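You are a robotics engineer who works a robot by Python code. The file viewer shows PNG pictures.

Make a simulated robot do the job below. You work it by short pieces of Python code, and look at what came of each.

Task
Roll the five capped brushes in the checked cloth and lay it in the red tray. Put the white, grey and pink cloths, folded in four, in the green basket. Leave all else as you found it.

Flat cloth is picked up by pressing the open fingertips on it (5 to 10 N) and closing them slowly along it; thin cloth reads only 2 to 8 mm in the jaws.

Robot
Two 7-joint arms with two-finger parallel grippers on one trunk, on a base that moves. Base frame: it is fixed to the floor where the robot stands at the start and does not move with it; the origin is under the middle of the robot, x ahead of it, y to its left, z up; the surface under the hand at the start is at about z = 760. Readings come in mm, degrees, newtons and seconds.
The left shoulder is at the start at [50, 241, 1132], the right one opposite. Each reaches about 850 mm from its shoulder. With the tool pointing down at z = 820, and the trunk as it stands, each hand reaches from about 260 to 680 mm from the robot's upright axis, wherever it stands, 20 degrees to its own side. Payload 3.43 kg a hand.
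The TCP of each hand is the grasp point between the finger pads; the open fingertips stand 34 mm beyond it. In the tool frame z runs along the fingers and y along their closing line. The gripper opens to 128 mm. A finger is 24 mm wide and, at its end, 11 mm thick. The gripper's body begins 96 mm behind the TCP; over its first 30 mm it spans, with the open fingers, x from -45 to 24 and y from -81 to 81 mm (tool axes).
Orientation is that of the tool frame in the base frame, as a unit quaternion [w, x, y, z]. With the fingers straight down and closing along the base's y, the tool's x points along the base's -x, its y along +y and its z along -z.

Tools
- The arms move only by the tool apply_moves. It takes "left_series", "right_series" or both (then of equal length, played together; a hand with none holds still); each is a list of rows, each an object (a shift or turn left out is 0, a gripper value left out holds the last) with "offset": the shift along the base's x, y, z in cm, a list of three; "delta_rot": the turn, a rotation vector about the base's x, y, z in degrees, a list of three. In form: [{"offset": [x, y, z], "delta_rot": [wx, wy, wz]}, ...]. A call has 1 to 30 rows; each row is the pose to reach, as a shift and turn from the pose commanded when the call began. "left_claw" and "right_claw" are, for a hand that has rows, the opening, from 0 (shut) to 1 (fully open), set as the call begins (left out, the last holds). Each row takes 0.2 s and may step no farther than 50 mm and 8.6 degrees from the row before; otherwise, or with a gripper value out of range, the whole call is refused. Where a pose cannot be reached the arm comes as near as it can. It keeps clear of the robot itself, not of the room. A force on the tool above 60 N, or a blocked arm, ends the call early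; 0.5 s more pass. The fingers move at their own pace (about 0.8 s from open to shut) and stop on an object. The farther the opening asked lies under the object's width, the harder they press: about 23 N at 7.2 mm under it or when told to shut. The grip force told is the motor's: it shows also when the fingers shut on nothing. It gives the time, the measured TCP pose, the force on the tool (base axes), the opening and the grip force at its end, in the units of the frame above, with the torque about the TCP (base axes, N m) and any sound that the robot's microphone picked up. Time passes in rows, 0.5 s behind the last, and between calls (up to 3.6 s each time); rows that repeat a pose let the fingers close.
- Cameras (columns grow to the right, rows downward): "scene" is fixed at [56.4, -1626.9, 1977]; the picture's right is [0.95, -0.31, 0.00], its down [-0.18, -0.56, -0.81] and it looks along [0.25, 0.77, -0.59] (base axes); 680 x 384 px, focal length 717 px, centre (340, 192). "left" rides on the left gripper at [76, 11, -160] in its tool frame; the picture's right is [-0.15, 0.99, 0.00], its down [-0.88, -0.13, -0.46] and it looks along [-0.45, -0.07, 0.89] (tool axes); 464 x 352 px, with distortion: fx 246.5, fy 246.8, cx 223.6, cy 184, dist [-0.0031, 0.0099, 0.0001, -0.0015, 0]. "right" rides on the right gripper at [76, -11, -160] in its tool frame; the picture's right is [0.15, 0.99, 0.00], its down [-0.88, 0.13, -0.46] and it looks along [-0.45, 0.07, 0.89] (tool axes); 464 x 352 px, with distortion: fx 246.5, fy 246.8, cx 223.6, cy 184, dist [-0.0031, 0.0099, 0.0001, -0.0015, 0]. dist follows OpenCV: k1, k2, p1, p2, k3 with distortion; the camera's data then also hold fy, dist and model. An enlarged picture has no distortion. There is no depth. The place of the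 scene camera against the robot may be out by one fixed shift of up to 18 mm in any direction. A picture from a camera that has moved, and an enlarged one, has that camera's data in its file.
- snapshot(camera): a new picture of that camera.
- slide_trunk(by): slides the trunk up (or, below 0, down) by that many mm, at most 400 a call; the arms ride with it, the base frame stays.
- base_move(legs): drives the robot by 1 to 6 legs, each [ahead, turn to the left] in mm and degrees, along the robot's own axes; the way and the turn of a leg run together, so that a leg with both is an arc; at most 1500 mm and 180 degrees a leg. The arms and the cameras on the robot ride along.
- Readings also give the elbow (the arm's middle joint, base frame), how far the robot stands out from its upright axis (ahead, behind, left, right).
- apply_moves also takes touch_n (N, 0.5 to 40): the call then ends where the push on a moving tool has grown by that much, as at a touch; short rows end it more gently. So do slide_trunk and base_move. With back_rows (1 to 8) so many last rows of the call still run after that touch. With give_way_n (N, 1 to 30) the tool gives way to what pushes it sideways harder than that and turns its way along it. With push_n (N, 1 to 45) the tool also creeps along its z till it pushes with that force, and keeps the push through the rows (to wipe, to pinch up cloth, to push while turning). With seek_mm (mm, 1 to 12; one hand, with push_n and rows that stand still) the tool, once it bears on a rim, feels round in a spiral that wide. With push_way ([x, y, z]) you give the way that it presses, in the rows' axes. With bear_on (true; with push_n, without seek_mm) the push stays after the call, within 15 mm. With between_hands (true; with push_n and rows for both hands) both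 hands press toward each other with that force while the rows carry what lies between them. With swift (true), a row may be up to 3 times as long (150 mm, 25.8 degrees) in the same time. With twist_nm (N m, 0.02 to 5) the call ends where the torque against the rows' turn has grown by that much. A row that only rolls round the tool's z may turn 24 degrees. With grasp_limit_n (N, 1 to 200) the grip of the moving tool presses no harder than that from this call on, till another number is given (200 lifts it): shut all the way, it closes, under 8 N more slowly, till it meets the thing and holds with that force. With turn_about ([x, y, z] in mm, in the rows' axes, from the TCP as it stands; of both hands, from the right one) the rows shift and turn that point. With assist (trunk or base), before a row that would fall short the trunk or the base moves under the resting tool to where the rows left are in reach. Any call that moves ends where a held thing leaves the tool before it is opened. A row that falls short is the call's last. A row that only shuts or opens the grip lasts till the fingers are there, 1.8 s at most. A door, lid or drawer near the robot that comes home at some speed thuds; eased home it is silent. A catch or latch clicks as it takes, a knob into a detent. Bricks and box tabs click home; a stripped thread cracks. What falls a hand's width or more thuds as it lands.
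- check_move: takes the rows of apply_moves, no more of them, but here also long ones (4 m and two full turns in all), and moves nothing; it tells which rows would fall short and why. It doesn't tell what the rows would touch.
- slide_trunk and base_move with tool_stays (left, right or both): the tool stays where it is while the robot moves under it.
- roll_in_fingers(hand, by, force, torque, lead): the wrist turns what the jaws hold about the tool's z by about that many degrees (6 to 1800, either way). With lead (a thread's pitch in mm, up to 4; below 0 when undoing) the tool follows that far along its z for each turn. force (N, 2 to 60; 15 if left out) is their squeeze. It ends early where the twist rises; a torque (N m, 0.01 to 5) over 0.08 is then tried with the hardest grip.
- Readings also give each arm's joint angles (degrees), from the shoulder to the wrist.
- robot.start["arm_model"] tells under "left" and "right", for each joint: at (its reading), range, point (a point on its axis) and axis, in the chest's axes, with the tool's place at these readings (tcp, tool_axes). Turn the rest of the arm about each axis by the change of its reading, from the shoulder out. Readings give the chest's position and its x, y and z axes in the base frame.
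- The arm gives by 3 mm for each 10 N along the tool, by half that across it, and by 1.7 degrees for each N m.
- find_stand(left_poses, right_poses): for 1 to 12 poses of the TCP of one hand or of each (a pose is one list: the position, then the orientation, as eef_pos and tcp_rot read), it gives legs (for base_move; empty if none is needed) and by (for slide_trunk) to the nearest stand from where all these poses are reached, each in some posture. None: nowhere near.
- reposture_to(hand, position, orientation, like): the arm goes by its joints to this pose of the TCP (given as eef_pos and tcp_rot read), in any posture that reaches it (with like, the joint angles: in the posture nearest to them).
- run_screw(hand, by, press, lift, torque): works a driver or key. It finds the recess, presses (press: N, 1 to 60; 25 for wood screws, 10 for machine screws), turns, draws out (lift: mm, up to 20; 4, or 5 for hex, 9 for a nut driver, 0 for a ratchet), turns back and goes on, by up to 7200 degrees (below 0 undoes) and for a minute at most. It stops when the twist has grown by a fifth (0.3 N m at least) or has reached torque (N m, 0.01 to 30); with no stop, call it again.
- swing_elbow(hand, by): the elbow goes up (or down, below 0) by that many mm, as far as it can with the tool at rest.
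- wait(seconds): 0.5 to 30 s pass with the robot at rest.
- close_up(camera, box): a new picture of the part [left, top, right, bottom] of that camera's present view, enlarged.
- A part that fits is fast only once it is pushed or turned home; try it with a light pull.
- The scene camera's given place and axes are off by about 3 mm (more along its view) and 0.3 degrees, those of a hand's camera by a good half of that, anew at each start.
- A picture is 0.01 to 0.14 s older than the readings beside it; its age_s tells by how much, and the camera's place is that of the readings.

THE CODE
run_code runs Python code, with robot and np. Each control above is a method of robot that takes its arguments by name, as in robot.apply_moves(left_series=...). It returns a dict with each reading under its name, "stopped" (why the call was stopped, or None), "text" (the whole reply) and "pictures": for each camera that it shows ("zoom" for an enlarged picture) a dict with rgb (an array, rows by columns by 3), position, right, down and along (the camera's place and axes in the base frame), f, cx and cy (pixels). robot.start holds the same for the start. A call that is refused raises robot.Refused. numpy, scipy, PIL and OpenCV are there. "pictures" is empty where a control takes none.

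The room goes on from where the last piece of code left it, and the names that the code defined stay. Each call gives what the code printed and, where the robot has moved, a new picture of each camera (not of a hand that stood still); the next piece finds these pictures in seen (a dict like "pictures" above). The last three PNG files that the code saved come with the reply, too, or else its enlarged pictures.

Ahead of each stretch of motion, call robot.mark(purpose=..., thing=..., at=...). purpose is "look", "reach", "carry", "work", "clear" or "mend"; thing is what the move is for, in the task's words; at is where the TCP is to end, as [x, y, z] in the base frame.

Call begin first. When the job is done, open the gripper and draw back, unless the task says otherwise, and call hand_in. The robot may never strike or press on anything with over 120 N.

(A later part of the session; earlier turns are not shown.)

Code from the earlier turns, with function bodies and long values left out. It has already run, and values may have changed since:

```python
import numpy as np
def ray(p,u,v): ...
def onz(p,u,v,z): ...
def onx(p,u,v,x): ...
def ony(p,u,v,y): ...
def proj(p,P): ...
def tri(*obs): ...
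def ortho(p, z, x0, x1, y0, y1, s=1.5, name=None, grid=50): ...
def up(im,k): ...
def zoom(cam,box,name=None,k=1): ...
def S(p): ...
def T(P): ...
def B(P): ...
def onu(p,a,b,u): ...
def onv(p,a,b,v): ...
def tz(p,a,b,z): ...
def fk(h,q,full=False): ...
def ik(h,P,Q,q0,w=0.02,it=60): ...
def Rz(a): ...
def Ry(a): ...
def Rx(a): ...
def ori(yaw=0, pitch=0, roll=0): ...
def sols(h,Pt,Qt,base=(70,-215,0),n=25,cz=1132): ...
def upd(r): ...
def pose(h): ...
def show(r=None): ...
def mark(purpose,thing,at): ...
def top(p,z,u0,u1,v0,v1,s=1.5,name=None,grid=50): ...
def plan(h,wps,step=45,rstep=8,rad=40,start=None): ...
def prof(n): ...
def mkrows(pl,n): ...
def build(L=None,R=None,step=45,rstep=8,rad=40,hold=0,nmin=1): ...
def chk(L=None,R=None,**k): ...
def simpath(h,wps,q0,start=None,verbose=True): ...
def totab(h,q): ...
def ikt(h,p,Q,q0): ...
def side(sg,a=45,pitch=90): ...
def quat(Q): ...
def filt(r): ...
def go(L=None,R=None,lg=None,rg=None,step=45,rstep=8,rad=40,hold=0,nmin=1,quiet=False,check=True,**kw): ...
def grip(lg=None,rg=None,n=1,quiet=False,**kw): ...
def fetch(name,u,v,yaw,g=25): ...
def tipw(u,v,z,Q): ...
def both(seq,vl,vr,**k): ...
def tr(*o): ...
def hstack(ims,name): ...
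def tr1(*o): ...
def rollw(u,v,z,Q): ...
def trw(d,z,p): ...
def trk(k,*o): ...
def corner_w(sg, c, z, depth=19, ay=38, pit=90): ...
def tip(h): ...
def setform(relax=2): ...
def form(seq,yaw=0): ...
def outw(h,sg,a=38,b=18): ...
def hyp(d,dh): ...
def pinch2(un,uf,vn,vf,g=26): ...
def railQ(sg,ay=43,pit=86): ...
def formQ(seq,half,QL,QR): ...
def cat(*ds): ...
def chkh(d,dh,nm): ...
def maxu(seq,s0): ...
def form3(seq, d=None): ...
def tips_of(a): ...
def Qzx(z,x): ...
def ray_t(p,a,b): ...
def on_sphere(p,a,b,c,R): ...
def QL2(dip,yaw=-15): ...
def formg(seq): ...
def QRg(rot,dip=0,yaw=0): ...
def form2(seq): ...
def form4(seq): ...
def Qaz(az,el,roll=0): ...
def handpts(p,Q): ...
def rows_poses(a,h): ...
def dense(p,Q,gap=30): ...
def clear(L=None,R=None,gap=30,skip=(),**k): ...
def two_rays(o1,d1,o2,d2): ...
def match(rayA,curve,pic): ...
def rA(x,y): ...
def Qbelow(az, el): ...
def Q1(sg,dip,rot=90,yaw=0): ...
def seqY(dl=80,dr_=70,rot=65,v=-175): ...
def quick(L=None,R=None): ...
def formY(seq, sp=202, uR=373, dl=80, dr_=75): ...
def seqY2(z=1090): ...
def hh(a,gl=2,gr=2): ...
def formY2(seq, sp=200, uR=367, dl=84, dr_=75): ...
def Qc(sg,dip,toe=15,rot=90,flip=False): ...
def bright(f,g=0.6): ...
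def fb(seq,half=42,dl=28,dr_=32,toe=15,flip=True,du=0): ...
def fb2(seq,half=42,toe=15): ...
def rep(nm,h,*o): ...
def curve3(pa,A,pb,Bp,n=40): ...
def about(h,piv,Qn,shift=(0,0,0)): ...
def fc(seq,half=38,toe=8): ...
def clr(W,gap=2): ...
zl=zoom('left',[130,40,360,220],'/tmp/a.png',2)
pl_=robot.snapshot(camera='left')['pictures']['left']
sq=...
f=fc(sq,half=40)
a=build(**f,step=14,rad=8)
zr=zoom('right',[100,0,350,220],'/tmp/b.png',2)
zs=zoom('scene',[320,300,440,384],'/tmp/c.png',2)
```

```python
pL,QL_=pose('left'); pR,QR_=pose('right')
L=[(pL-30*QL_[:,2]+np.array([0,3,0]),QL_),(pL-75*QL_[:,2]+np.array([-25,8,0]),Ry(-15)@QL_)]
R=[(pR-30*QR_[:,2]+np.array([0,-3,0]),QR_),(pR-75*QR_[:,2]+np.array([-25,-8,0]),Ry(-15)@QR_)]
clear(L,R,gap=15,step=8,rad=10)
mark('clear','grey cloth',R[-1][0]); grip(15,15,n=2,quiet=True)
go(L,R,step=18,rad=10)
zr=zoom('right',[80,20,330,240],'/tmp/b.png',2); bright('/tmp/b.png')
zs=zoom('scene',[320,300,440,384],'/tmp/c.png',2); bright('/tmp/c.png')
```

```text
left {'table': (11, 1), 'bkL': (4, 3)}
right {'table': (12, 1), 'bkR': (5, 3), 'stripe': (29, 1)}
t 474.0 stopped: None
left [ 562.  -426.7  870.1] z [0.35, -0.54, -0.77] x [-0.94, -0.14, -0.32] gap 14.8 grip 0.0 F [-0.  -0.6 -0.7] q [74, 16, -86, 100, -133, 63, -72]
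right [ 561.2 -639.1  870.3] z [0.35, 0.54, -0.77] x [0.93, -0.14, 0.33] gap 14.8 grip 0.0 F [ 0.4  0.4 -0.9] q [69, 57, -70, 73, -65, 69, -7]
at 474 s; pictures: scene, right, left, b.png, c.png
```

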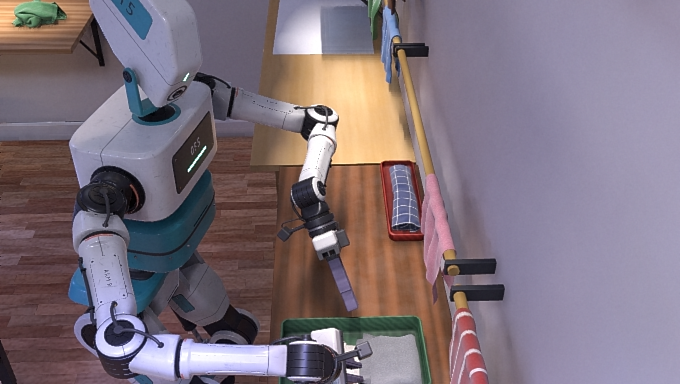

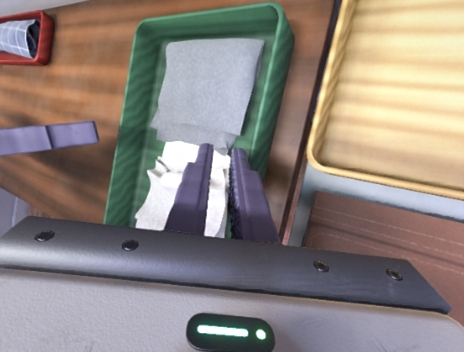

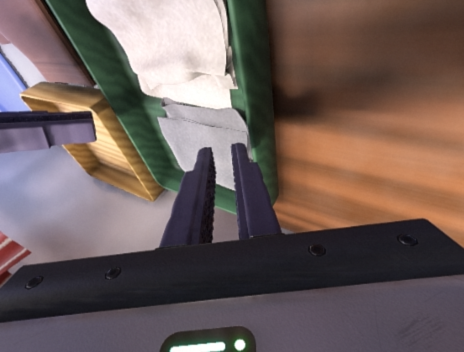

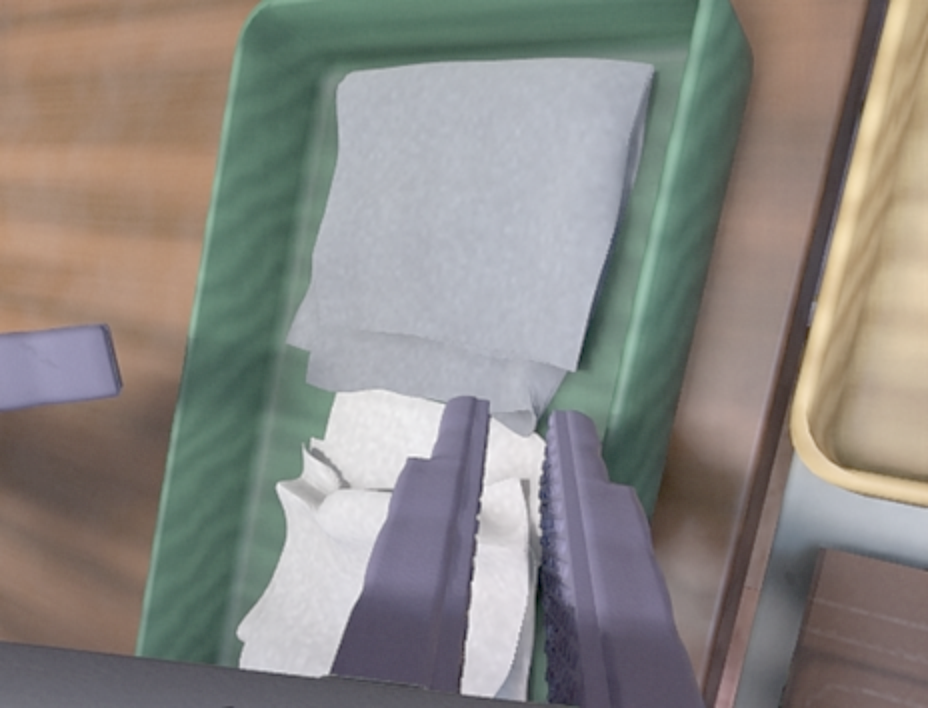

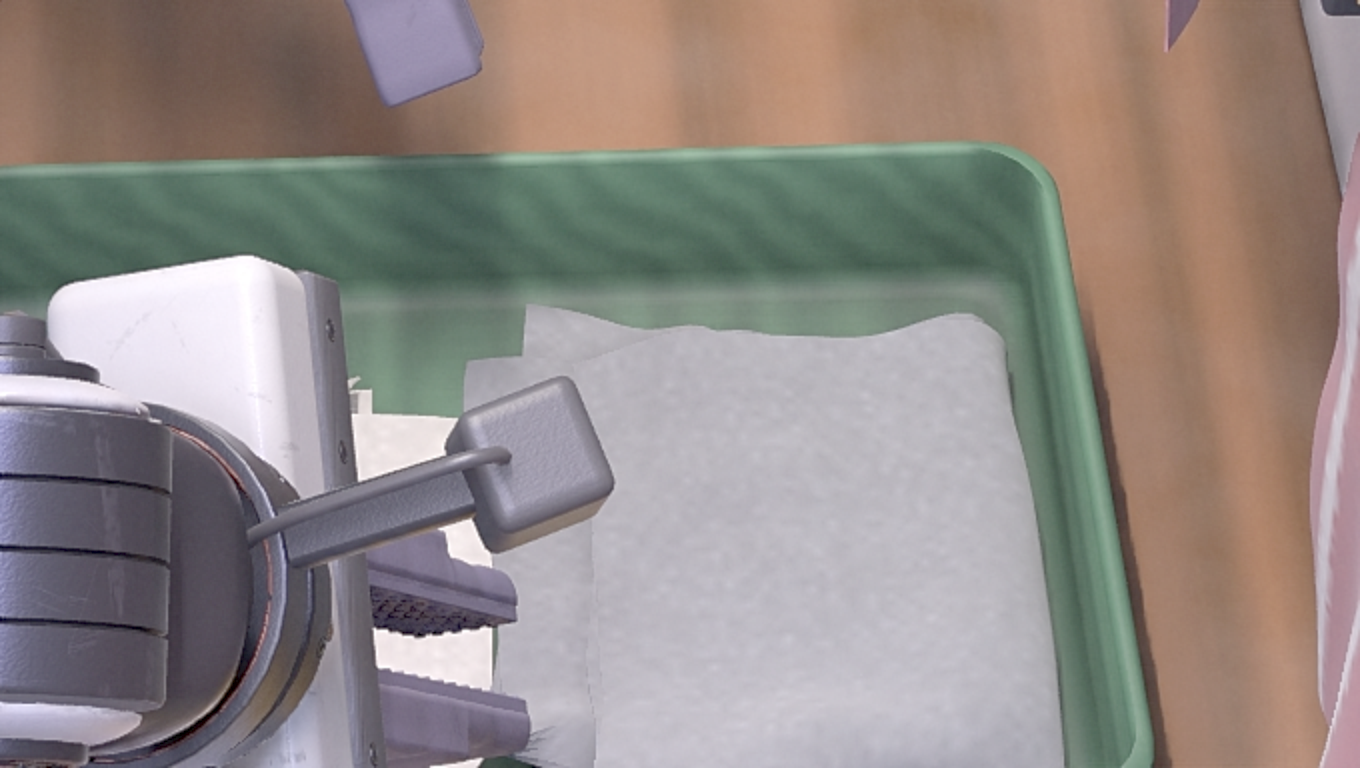

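```python
zl=zoom('left',[70,0,260,130],'/tmp/a.png',2); bright('/tmp/a.png',1.3)
zl2=zoom('left',[190,40,260,120],'/tmp/c.png',2); bright('/tmp/c.png',1.5)
zr=zoom('right',[125,130,245,245],'/tmp/b.png',2); bright('/tmp/b.png',1.3)
```

```text
at 474 s; pictures: a.png, c.png, b.png
```

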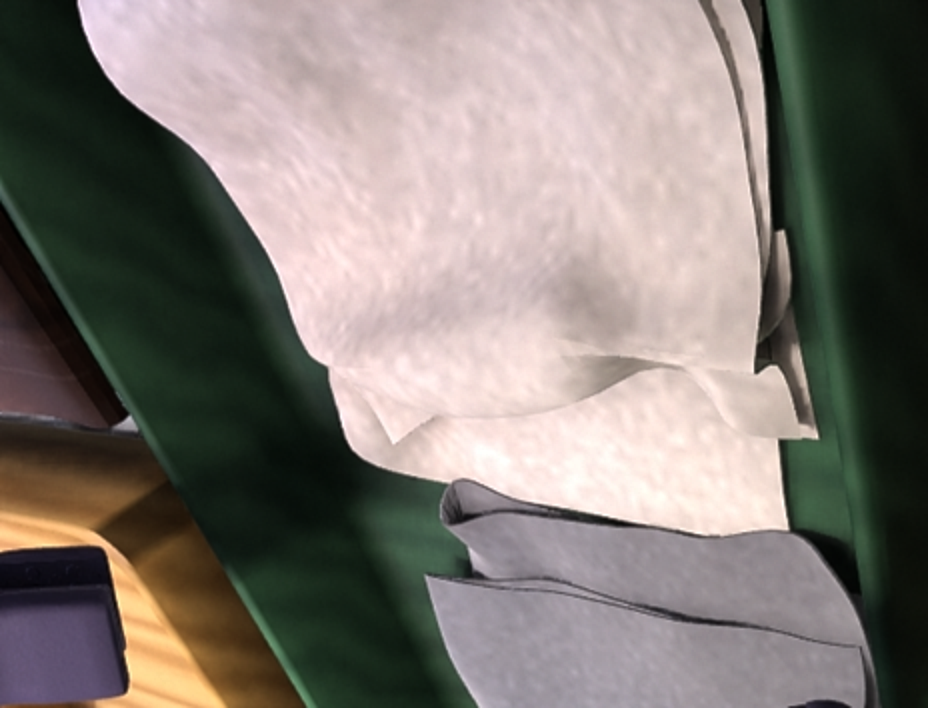

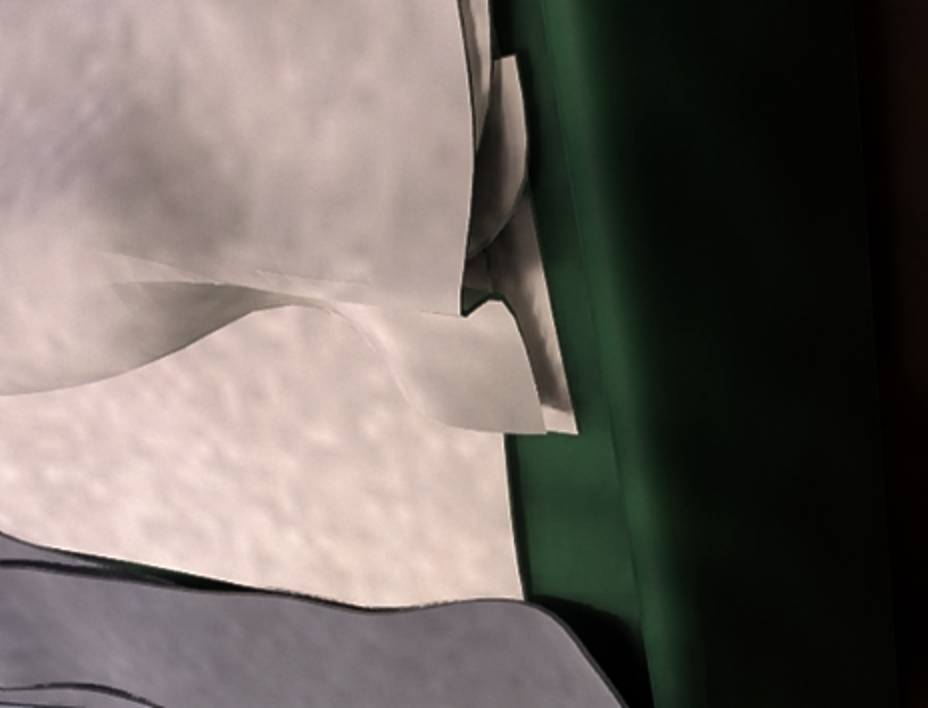

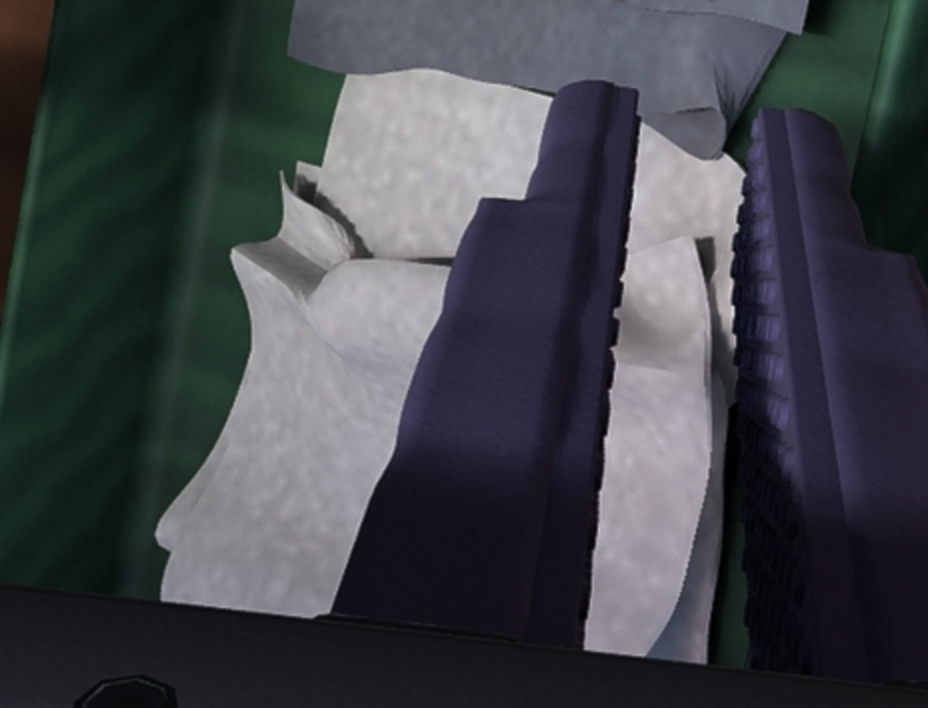

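```python
print('A',tr((zl,800,437),(zr,281,171)))
print('ridge',tr((zl,756,372),(zr,232,250)))
print('B',tr((zl,818,437),(zr,298,161)),tz(zl,818/2,437/2,765))
print('C',[np.round(tz(zl,786/2,230/2,z),1) for z in(765,772,780)])
print('D',tr((zl,789,529),(zr,346,74)))
print('top right',tr((zl,394,443),(zr,694,237)))
print('low right',tz(zl,355/2,452/2,766),tz(zr,740/2,165/2,766))
print('fold left',tz(zr,157/2,535/2,772),'fold right',tz(zl,85/2,40/2,772))
```

```text
A (array([ 553.3, -468.9,  772.5]), [1.9, 1.9])
ridge (array([ 534.6, -468.8,  782.8]), [1.5, 1.5])
B (array([ 556.1, -468.2,  767.2]), [1.9, 1.9]) [ 555.5 -470.   765. ]
C [array([ 515.9, -469.2,  765. ]), array([ 513.1, -464.6,  772. ]), array([ 509.9, -459.4,  780. ])]
D (array([ 577.9, -479. ,  768.4]), [1.9, 1.9])
top right (array([ 561.1, -582.2,  778.6]), [2.0, 2.0])
low right [ 571.6 -616.6  766. ] [ 577.9 -580.6  766. ]
fold left [ 462.6 -449.1  772. ] fold right [ 474.2 -633.1  772. ]
at 474 s; pictures: none, as the robot has not moved
```

```python
zl2=zoom('left',[205,20,255,90],'/tmp/c.png',2); bright('/tmp/c.png',0.8)
zl3=zoom('left',[190,0,260,50],'/tmp/a.png',2); bright('/tmp/a.png',0.9)
print(T(zl2['position']))
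```

```text
[ 437.1 -340.8  961.6]
at 474 s; pictures: c.png, a.png
```

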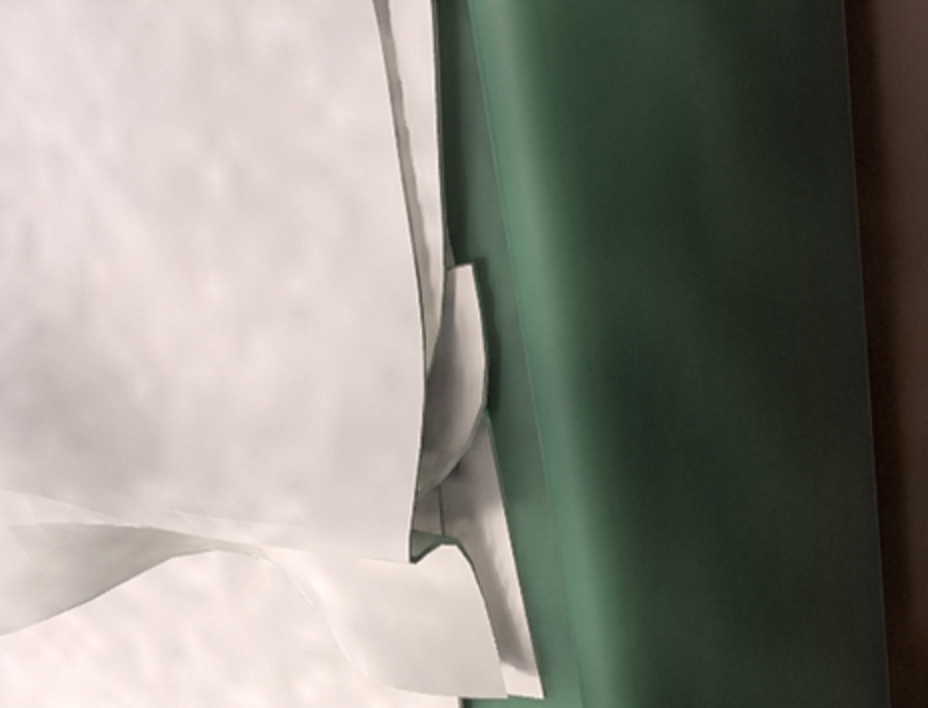

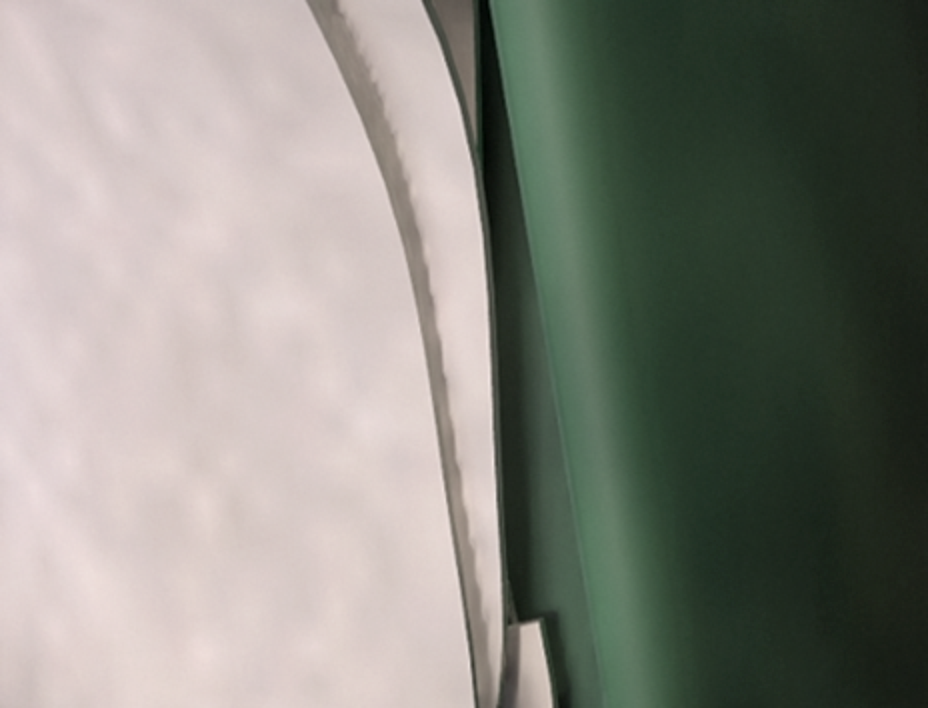

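```python
cL=np.array([718,-372,1006.]); cR=np.array([714.6,-598.6,1004.7])
QLr=railQ(1,42); QRr=railQ(-1,42)
preL=tipw(*(cL+[0,0,11]-90*QLr[:,2]),QLr); preR=tipw(*(cR+[0,0,11]-90*QRr[:,2]),QRr)
pL,QL_=pose('left')
for s_ in(1,-1):
    zm=QL_[:,2]+QLr[:,2]; zm/=np.linalg.norm(zm); Qm=Qzx(zm,(0,0,1))@Rz(s_*88)
    L=[tipw(590,-370,950,Qm),preL]; R=[tipw(600,-645,930,Qzx((0.55,0.62,-0.5),(0.5,-0.1,0.8))),preR]
    a=build(L,R); print(s_,len(a['left_series']),robot.check_move(**a)['text'][:300] if len(a['left_series'])<=30 else ''); clear(L,R,gap=36); print(min(hh(a,36,36)))
```

```text
1 19 left hand would fall short: row 17, 18, 19 (row 17: the arm would meet the robot's body; short by 3.0 mm and 3.0 degrees; another posture of the arm reaches the last pose; with assist the robot looks for a place from which the rows are in reach)
left {'bkL': (31, 1)}
right {'bkR': (26, 1), 'stripe': (32, 19)}
133
-1 31 
left {'bkL': (26, 1)}
right {'bkR': (24, 1), 'stripe': (32, 31)}
128
at 474 s; pictures: scene
```

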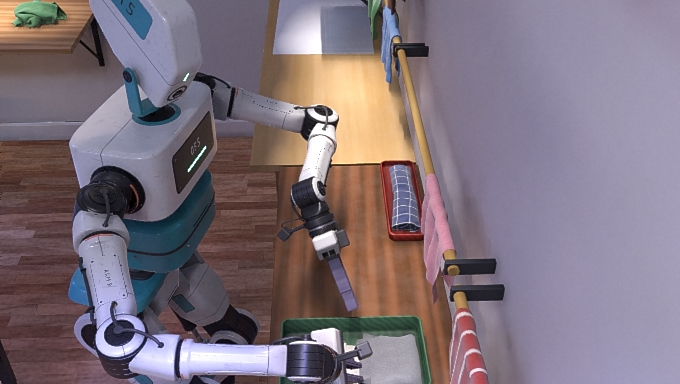

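```python
def fn(seq,half=100,ayL=48,ayR=42,pit=84):
    QL0=railQ(1,ayL,pit); QR0=railQ(-1,ayR,pit)
    return dict(L=[tipw(u,v+half,z,Ry(r)@QL0) for u,v,z,r in seq],R=[tipw(u,v-half,z,Ry(r)@QR0) for u,v,z,r in seq])
for ay,pit,dd in((48,84,75),(52,82,70),(48,78,75)):
    QLr=railQ(1,ay,pit); QRr=railQ(-1,42,pit)
    preL=tipw(*(cL+[0,0,11]-dd*QLr[:,2]),QLr); preR=tipw(*(cR+[0,0,11]-dd*QRr[:,2]),QRr)
    zm=QL_[:,2]+QLr[:,2]; zm/=np.linalg.norm(zm); Qm=Qzx(zm,(0,0,1))@Rz(88)
    L=[tipw(600,-370,950,Qm),preL]; R=[tipw(600,-645,930,Qzx((0.55,0.62,-0.5),(0.5,-0.1,0.8))),preR]
    a=build(L,R); print(ay,pit,len(a['left_series']),robot.check_move(**a)['text'][:300])
    f=fn([(730,-485,1016,0),(660,-485,1065,15),(580,-470,1140,45),(520,-420,1165,70),(520,-330,1120,85)],ayL=ay,pit=pit)
    print('   ',quick(L+f['L'],R+f['R'])[:400])
```

```text
48 84 18 every row is in reach
    left hand would fall short: row 7 (row 7: joint 7 at its end (1 is at the shoulder); short by 27.0 mm and 96.0 degrees; another posture of the arm reaches the last pose; with assist the robot looks for a place from which the rows are in reach)
52 82 18 every row is in reach
    left hand would fall short: row 7 (row 7: joint 7 at its end (1 is at the shoulder); short by 27.0 mm and 97.0 degrees; another posture of the arm reaches the last pose; with assist the robot looks for a place from which the rows are in reach)
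48 78 18 every row is in reach
    left hand would fall short: row 7 (row 7: joint 7 at its end (1 is at the shoulder); short by 28.0 mm and 99.0 degrees; another posture of the arm reaches the last pose; with assist the robot looks for a place from which the rows are in reach)
at 474 s; pictures: scene
```

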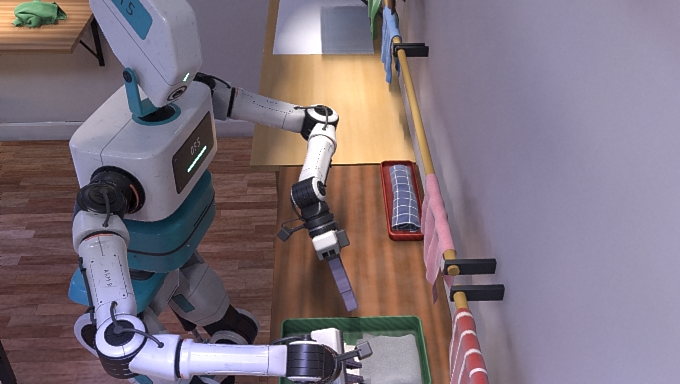

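```python
ay,pit,dd=48,84,75
QLr=railQ(1,ay,pit); QRr=railQ(-1,44,pit)
preL=tipw(*(cL+[0,0,11]-dd*QLr[:,2]),QLr); preR=tipw(*(cR+[0,0,11]-dd*QRr[:,2]),QRr)
zm=QL_[:,2]+QLr[:,2]; zm/=np.linalg.norm(zm); Qm=Qzx(zm,(0,0,1))@Rz(88)
L0=[tipw(600,-370,950,Qm),preL]; R0=[tipw(600,-645,930,Qzx((0.55,0.62,-0.5),(0.5,-0.1,0.8))),preR]
def fy(seq,half=100):
    # centre u,v,z, rot, yaw, dipL, dipR
    L=[];R=[]
    for u,v,z,rot,yaw,dl,dr_ in seq:
        e=Rz(yaw)@np.array([0,half,0]); c=np.array([u,v,z],float)
        L.append(tipw(*(c+e),Q1(1,dl,rot,yaw))); R.append(tipw(*(c-e),Q1(-1,dr_,rot,yaw)))
    return dict(L=L,R=R)
f=fn([(730,-485,1016,0),(660,-485,1065,15),(580,-470,1140,45)],ayL=ay,ayR=44,pit=pit)
for nm,sq in (('a',[(530,-440,1160,68,-10,50,50),(530,-380,1130,72,-35,60,55),(560,-290,1090,72,-65,72,65),(585,-220,1060,72,-90,84,75)]),
              ('b',[(530,-440,1160,70,0,60,50),(520,-400,1130,75,-20,75,55),(560,-290,1090,72,-60,80,65),(585,-220,1060,72,-90,84,75)])):
    g2=fy(sq); print(nm,quick(L0+f['L']+g2['L'],R0+f['R']+g2['R'])[:500])
```

```text
a every row is in reach
b every row is in reach
at 474 s; pictures: scene
```

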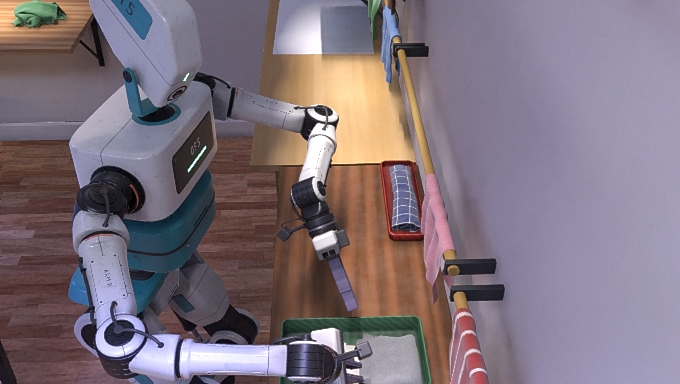

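```python
clear(L0,R0,gap=36,step=20)
mark('reach','pink cloth',preR[0])
go(L0,R0,lg=36,rg=36)
zl=zoom('left',[130,60,330,210],'/tmp/a.png',2)
zr=zoom('right',[130,60,330,210],'/tmp/b.png',2)
zs=zoom('scene',[385,215,485,315],'/tmp/c.png',2)
```

```text
left {'bkL': (31, 1)}
right {'bkR': (26, 1), 'stripe': (18, 19)}
t 478.1 stopped: None
left [ 645.3 -291.  1028.1] z [0.67, -0.74, -0.11] x [0.07, -0.08, 0.99] gap 35.7 grip 0.2 F [ 1.2 -2.5  1.4] q [28, 28, -32, 125, -161, 47, 23]
right [ 636.9 -673.4 1026.9] z [0.72, 0.69, -0.1] x [0.08, 0.07, 0.99] gap 35.7 grip 0.0 F [ 2.1  5.8 -3.7] q [57, 51, -41, 57, -39, 65, -79]
at 478 s; pictures: scene, right, left, a.png, b.png, c.png
```

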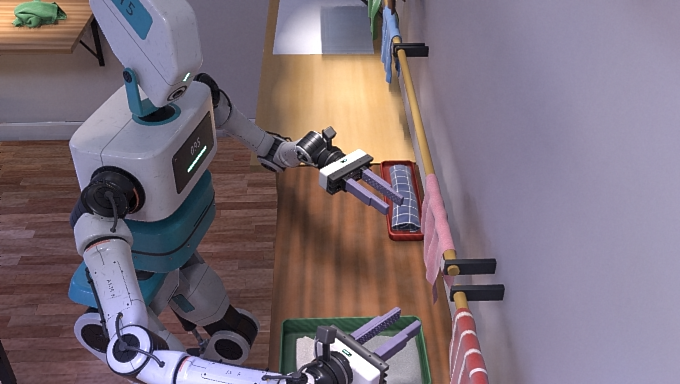

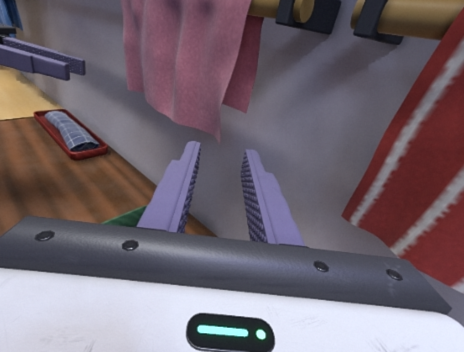

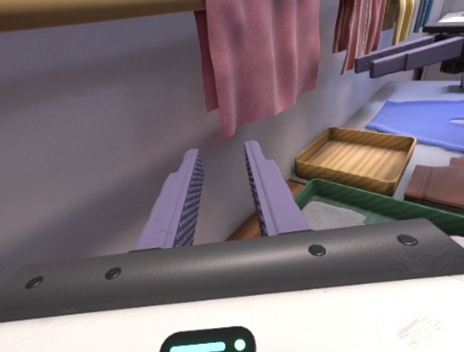

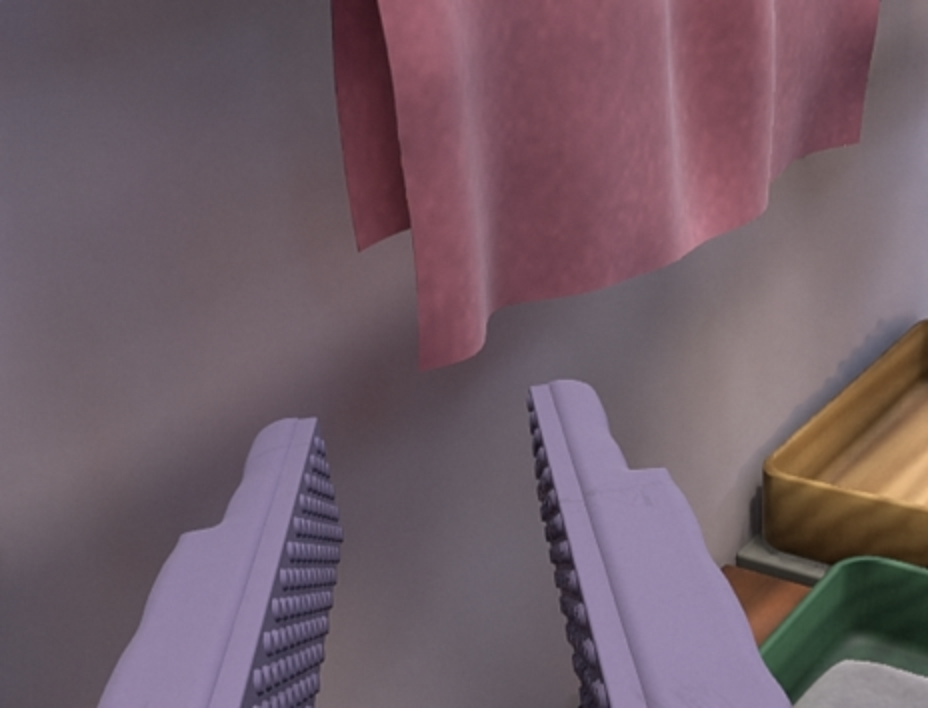

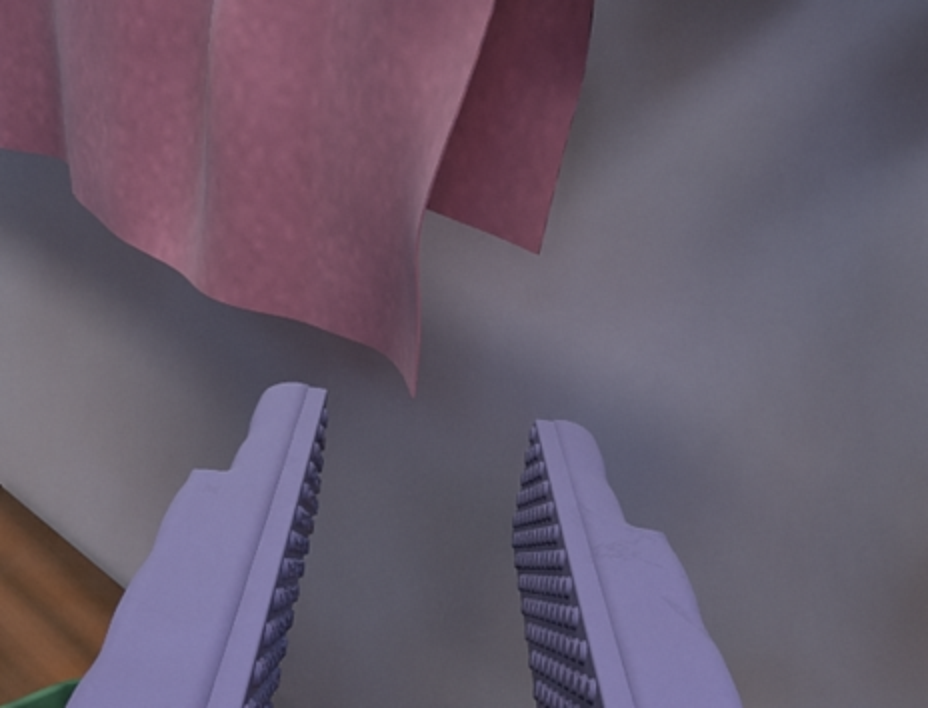

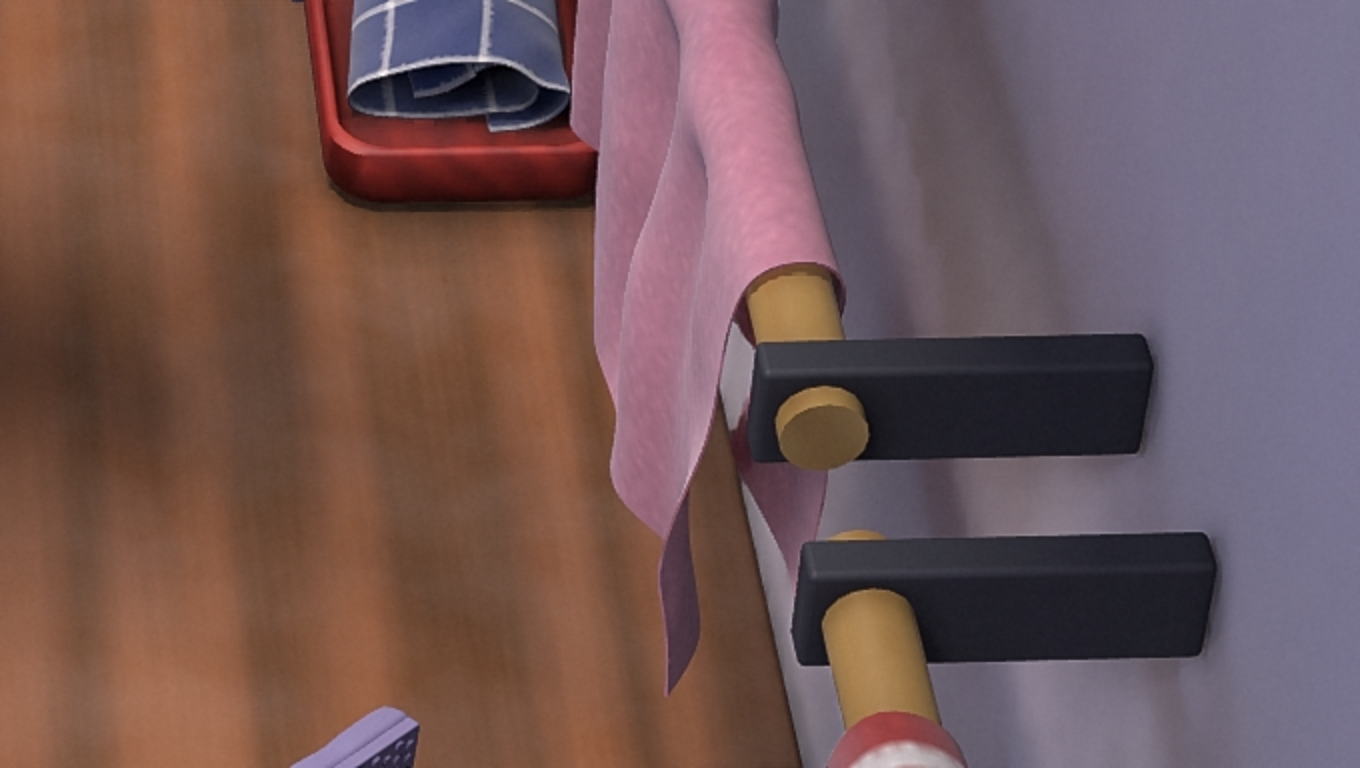

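```python
print('right corner',tr((zr,414,398),(zl,860,142)),tr((zr,414,398),(S(zs),667,696)))
prf=robot.snapshot(camera='right')['pictures']['right']
zr2=zoom('right',[90,50,190,125],'/tmp/b.png',2)
```

```text
right corner (array([ 713.1, -594.4, 1005.5]), [0.5, 0.5]) (array([ 713.7, -596.5, 1003.1]), [3.0, 3.0])
at 478 s; pictures: b.png
```

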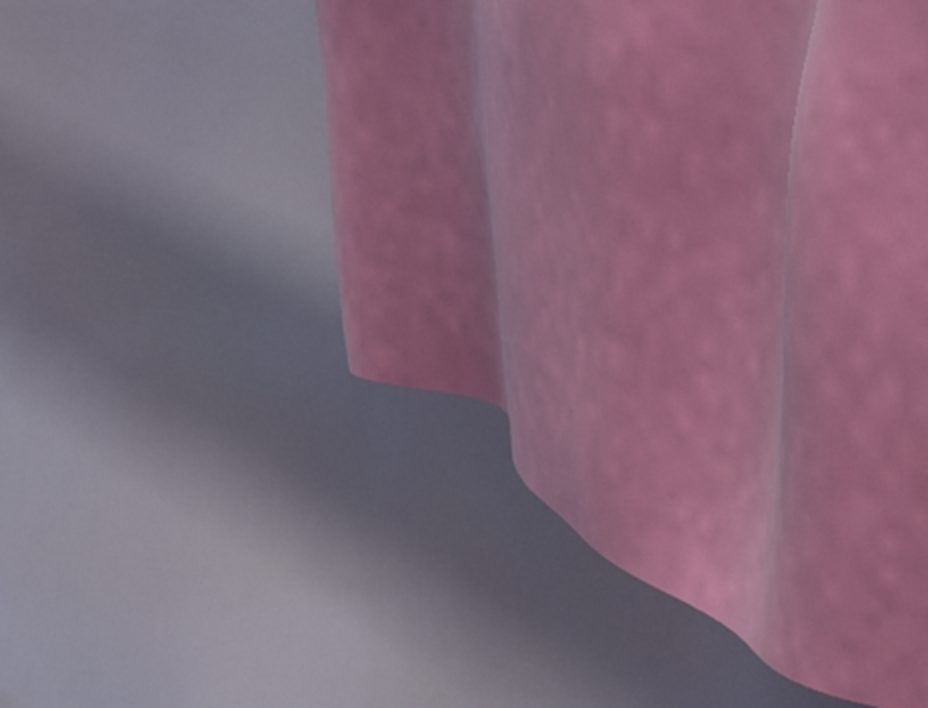

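```python
for zz in(1005.5,):
    print('L hem',[np.round(tz(zl,a/2,b/2,zz),1).tolist() for a,b in((420,370),(460,362),(482,348),(488,318),(520,303),(600,290))])
    print('R hem',[np.round(tz(zr,a/2,b/2,zz),1).tolist() for a,b in((414,398),(398,368),(375,346),(300,320),(210,296))])
    print('bulge',np.round(tz(zr2,350/2,373/2,zz),1))
print('back corners',np.round(onu(zl,358/2,251/2,738),1),np.round(onu(zr,539/2,254/2,738),1))
```

```text
L hem [[734.0, -380.4, 1005.5], [727.1, -388.4, 1005.5], [727.4, -397.8, 1005.5], [739.5, -415.3, 1005.5], [737.7, -427.6, 1005.5], [721.2, -443.4, 1005.5]]
R hem [[712.2, -595.1, 1005.5], [721.4, -579.7, 1005.5], [725.9, -566.1, 1005.5], [719.2, -543.1, 1005.5], [707.2, -518.4, 1005.5]]
bulge [ 724.4 -361.6 1005.5]
back corners [ 738.  -370.5 1039.7] [ 738.  -604.8 1041.3]
at 478 s; pictures: none, as the robot has not moved
```

```python
print(tr((zl,420,370),(zr2,350,373)))
for z in(1005,1010,1015,1020): 
    P=tz(zl,420/2,370/2,z); print(np.round(P,1), np.round(proj(zr2,B(P))*2), np.round(proj(S(zs),B(P))*2))
zs2=zoom('scene',[410,200,455,260],'/tmp/c.png',2); bright('/tmp/c.png',0.8)
for z in(1005,1010,1015,1020): print(np.round(proj(S(zs2),B(tz(zl,420/2,370/2,z)))*2))
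```

```text
(array([ 721.7, -369.5, 1009.8]), [2.4, 2.4])
[ 734.9 -381.2 1005. ] [460. 402.] [632. 124.]
[ 726.3 -372.8 1010. ] [389. 363.] [598.  92.]
[ 717.7 -364.3 1015. ] [317. 323.] [565.  59.]
[ 709.  -355.9 1020. ] [244. 283.] [532.  27.]
[632. 399.]
[576. 345.]
[521. 291.]
[465. 238.]
at 478 s; pictures: c.png
```

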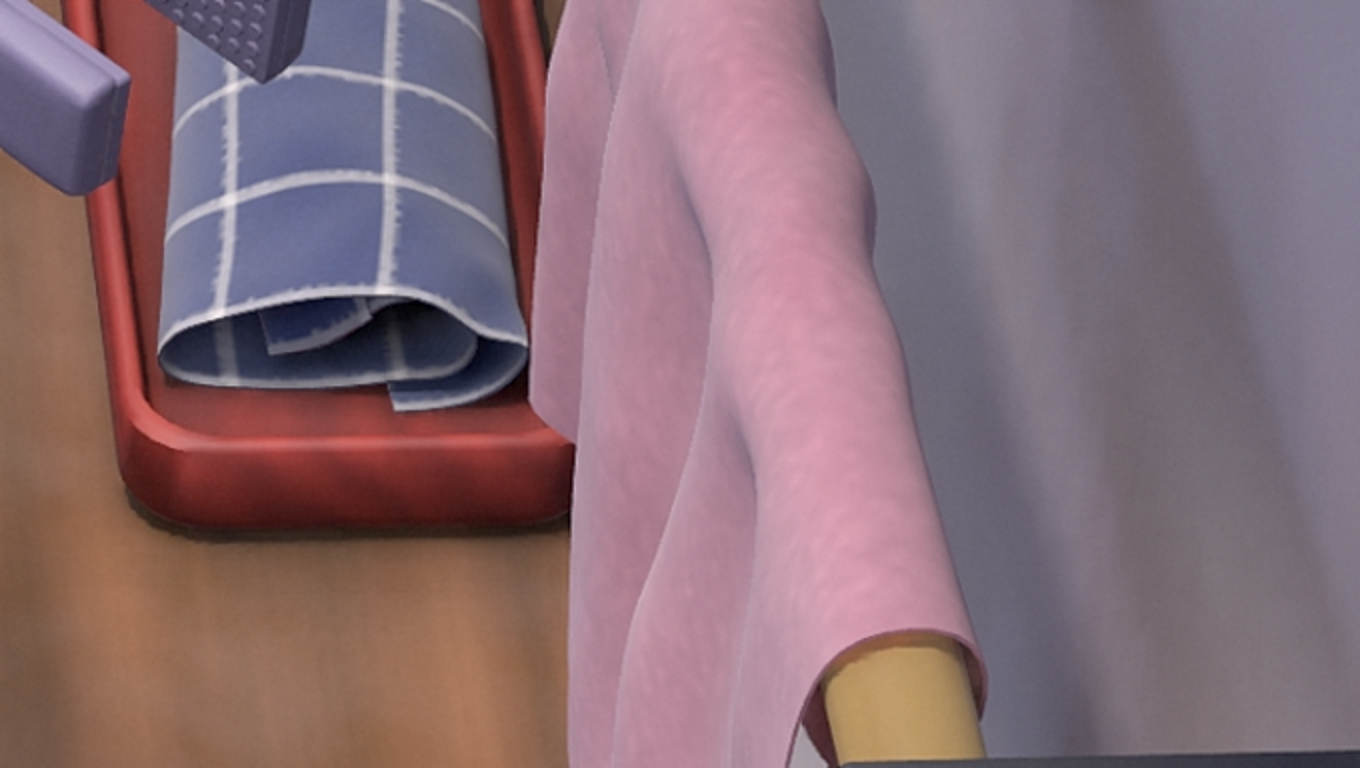

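```python
QLr=railQ(1,56,85); QRr=railQ(-1,46,85)
cL=np.array([724,-371.5,1010.]); cR=np.array([713,-595,1005.])
nL=np.array([-np.sin(np.radians(56)),-np.cos(np.radians(56)),0])
tL=cL+[0,0,10]+19*QLr[:,2]+7*nL; tR=cR+[0,0,10]+19*QRr[:,2]
L=[tipw(*(tL-50*QLr[:,2]),QLr),tipw(*tL,QLr)]; R=[tipw(*(tR-50*QRr[:,2]),QRr),tipw(*tR,QRr)]
clear(L,R,gap=36,step=10,skip=('pink',)); print(tL,tR)
mark('reach','pink cloth',R[-1][0])
go(L,R,step=22,rad=10)
zl=zoom('left',[150,80,300,210],'/tmp/a.png',2)
zr=zoom('right',[150,80,300,210],'/tmp/b.png',2)
```

```text
left {}
right {'stripe': (0, 11)}
[ 728.8 -391.1 1018.3] [ 726.1 -581.4 1013.3]
t 479.8 stopped: None
left [ 709.7 -363.6 1021.6] z [0.56, -0.83, -0.08] x [0.05, -0.07, 1.0] gap 35.7 grip 0.1 F [-0.3 -0.5  1. ] q [43, 24, -42, 100, -145, 30, 13]
right [ 702.1 -606.1 1016.7] z [0.69, 0.72, -0.09] x [0.06, 0.06, 1.0] gap 35.7 grip 0.0 F [ 1.4  4.5 -0.5] q [62, 38, -44, 49, -43, 62, -81]
at 480 s; pictures: scene, right, left, a.png, b.png
```

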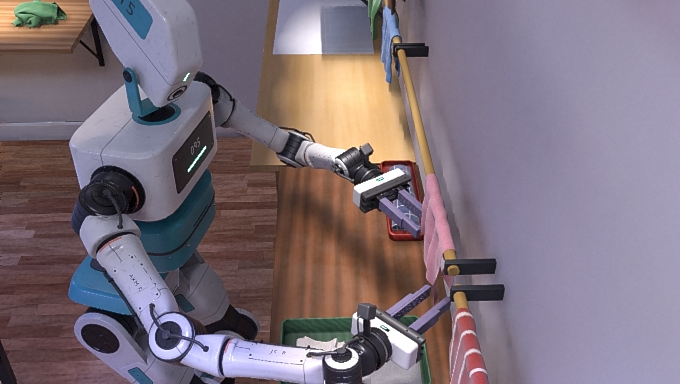

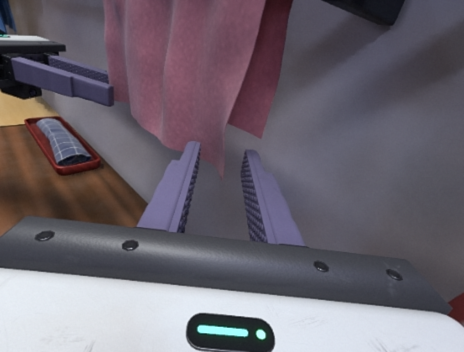

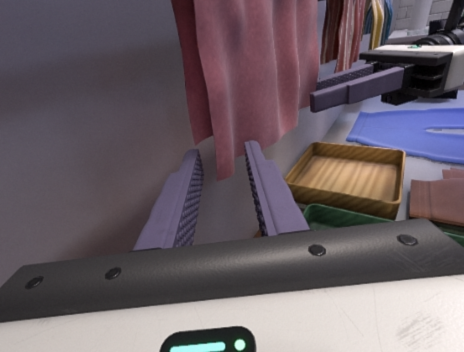

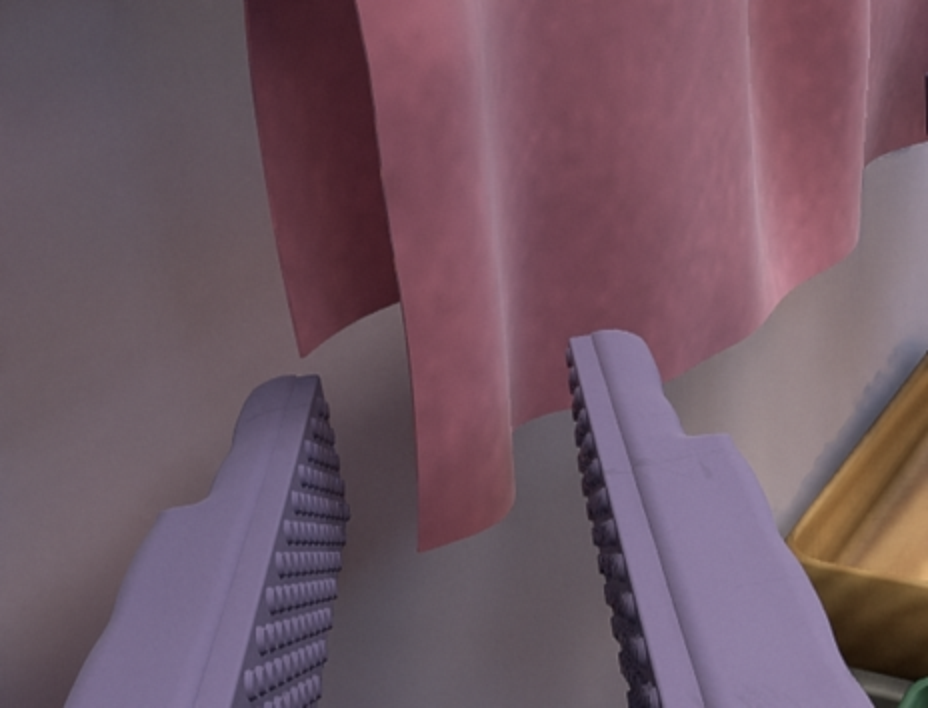

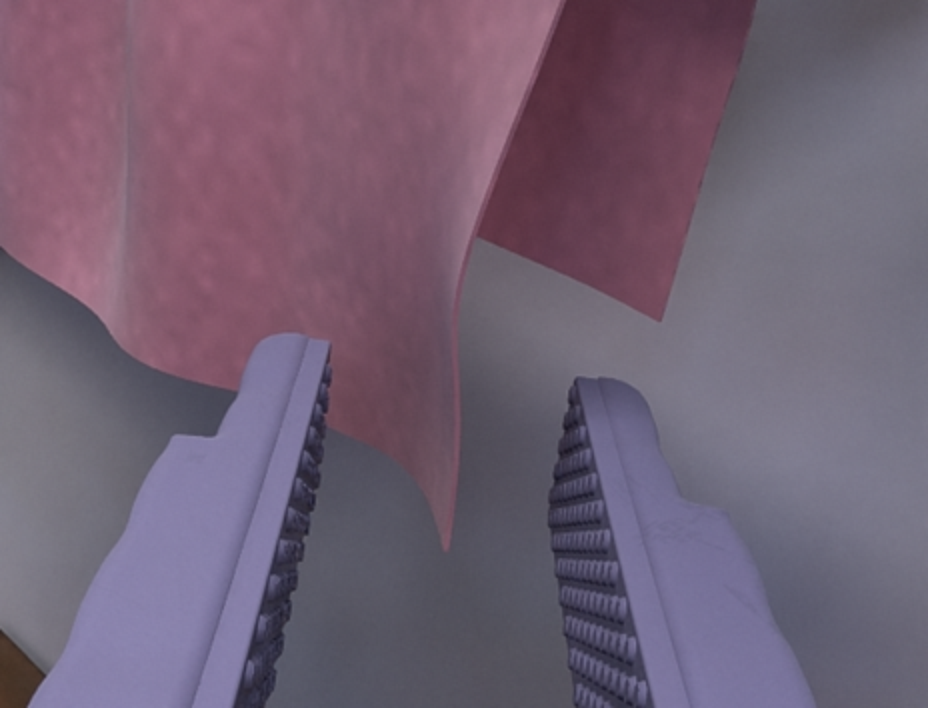

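```python
print('L pred',np.round(proj(zl,B(cL))*2),'seen (418,551)','R pred',np.round(proj(zr,B(cR))*2),'seen (446,551)')
o,d=ray_t(zl,418/2,551/2); P1=np.array([734.9,-381.2,1005.]); d2=np.array([717.7,-364.3,1015.])-P1; X,e=two_rays(o,d,P1,d2/np.linalg.norm(d2)); p,Q=pose('left'); print(np.round(X,1),round(e,1),np.round((X-p)@Q,1))
X=onv(zr,446/2,551/2,-595); p,Q=pose('right'); print(np.round(X,1),np.round((X-p)@Q,1))
```

```text
L pred [422. 553.] seen (418,551) R pred [451. 556.] seen (446,551)
[ 722.2 -368.7 1012.4] 0.0 [-8.3 -7.5 12. ]
[ 711.7 -595.  1006.3] [-9.1 -0.8 15.6]
at 480 s; pictures: none, as the robot has not moved
```

```python
grip(0,0,n=3)
tl,tR=tip('left'),tip('right'); print(tl,tR,np.linalg.norm(tl-tR))
QL0=pose('left')[1]; QR0=pose('right')[1]; hf=np.linalg.norm(tl-tR)/2
def fn2(seq):
    return dict(L=[tipw(u,v+hf,z,Ry(r)@QL0) for u,v,z,r in seq],R=[tipw(u,v-hf,z,Ry(r)@QR0) for u,v,z,r in seq])
f=fn2([(660,-486,1060,15),(575,-480,1135,45)]); g2=fy([(490,-465,1165,68,-8,45,48),(490,-420,1135,72,-25,55,52)],half=hf)
W=dict(L=f['L']+g2['L'],R=f['R']+g2['R']); a=build(**W,step=30); print(len(a['left_series']),robot.check_move(**a)['text'][:400]); clear(**W,gap=2,skip=('pink',),step=15)
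t=tips_of(a); print(np.round(np.linalg.norm(t['left']-t['right'],axis=1)))
```

```text
t 480.9 stopped: None
left [ 709.7 -363.6 1021.6] z [0.56, -0.83, -0.08] x [0.05, -0.07, 1.0] gap 1.9 grip 22.8 F [-0.2 -0.6  1.1] q [43, 24, -42, 100, -145, 30, 13]
right [ 702.1 -606.1 1016.7] z [0.69, 0.72, -0.09] x [0.06, 0.06, 1.0] gap 1.9 grip 22.7 F [ 1.4  4.6 -0.5] q [62, 38, -44, 49, -43, 62, -81]
[ 728.6 -391.7 1018.8] [ 725.6 -581.8 1013.7] 190.11045110909862
14 every row is in reach
left {}
right {'stripe': (10, 1)}
[190. 190. 190. 190. 190. 190. 189. 189. 189. 190. 189. 187. 188. 190.]
at 481 s; pictures: scene, right, left
```

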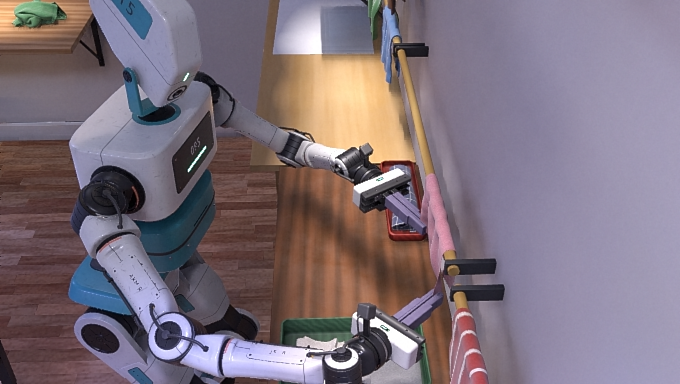

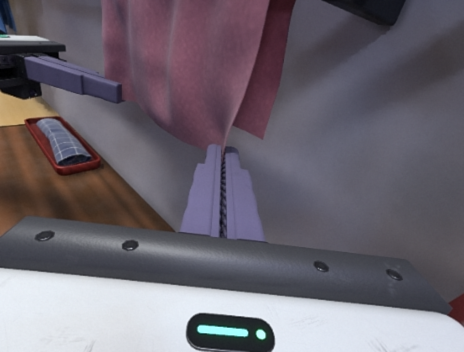

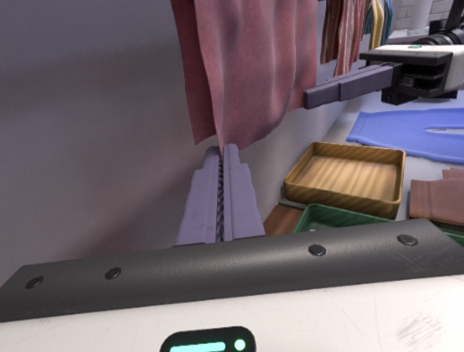

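```python
mark('carry','pink cloth',W['R'][-1][0])
go(**W,step=28)
```

```text
t 484.6 stopped: None
left [ 530.8 -312.  1161.4] z [-0.01, -0.63, -0.78] x [0.86, -0.4, 0.31] gap 1.9 grip 23.1 F [ 0.2 -0.6  0.8] q [85, 20, -38, 97, -89, 101, 61]
right [ 433.4 -522.3 1160.4] z [0.49, 0.46, -0.74] x [0.86, -0.4, 0.31] gap 1.9 grip 22.7 F [0.4 3.  0.9] q [104, 72, -63, 113, -61, 83, 55]
at 485 s; pictures: scene, right, left
```

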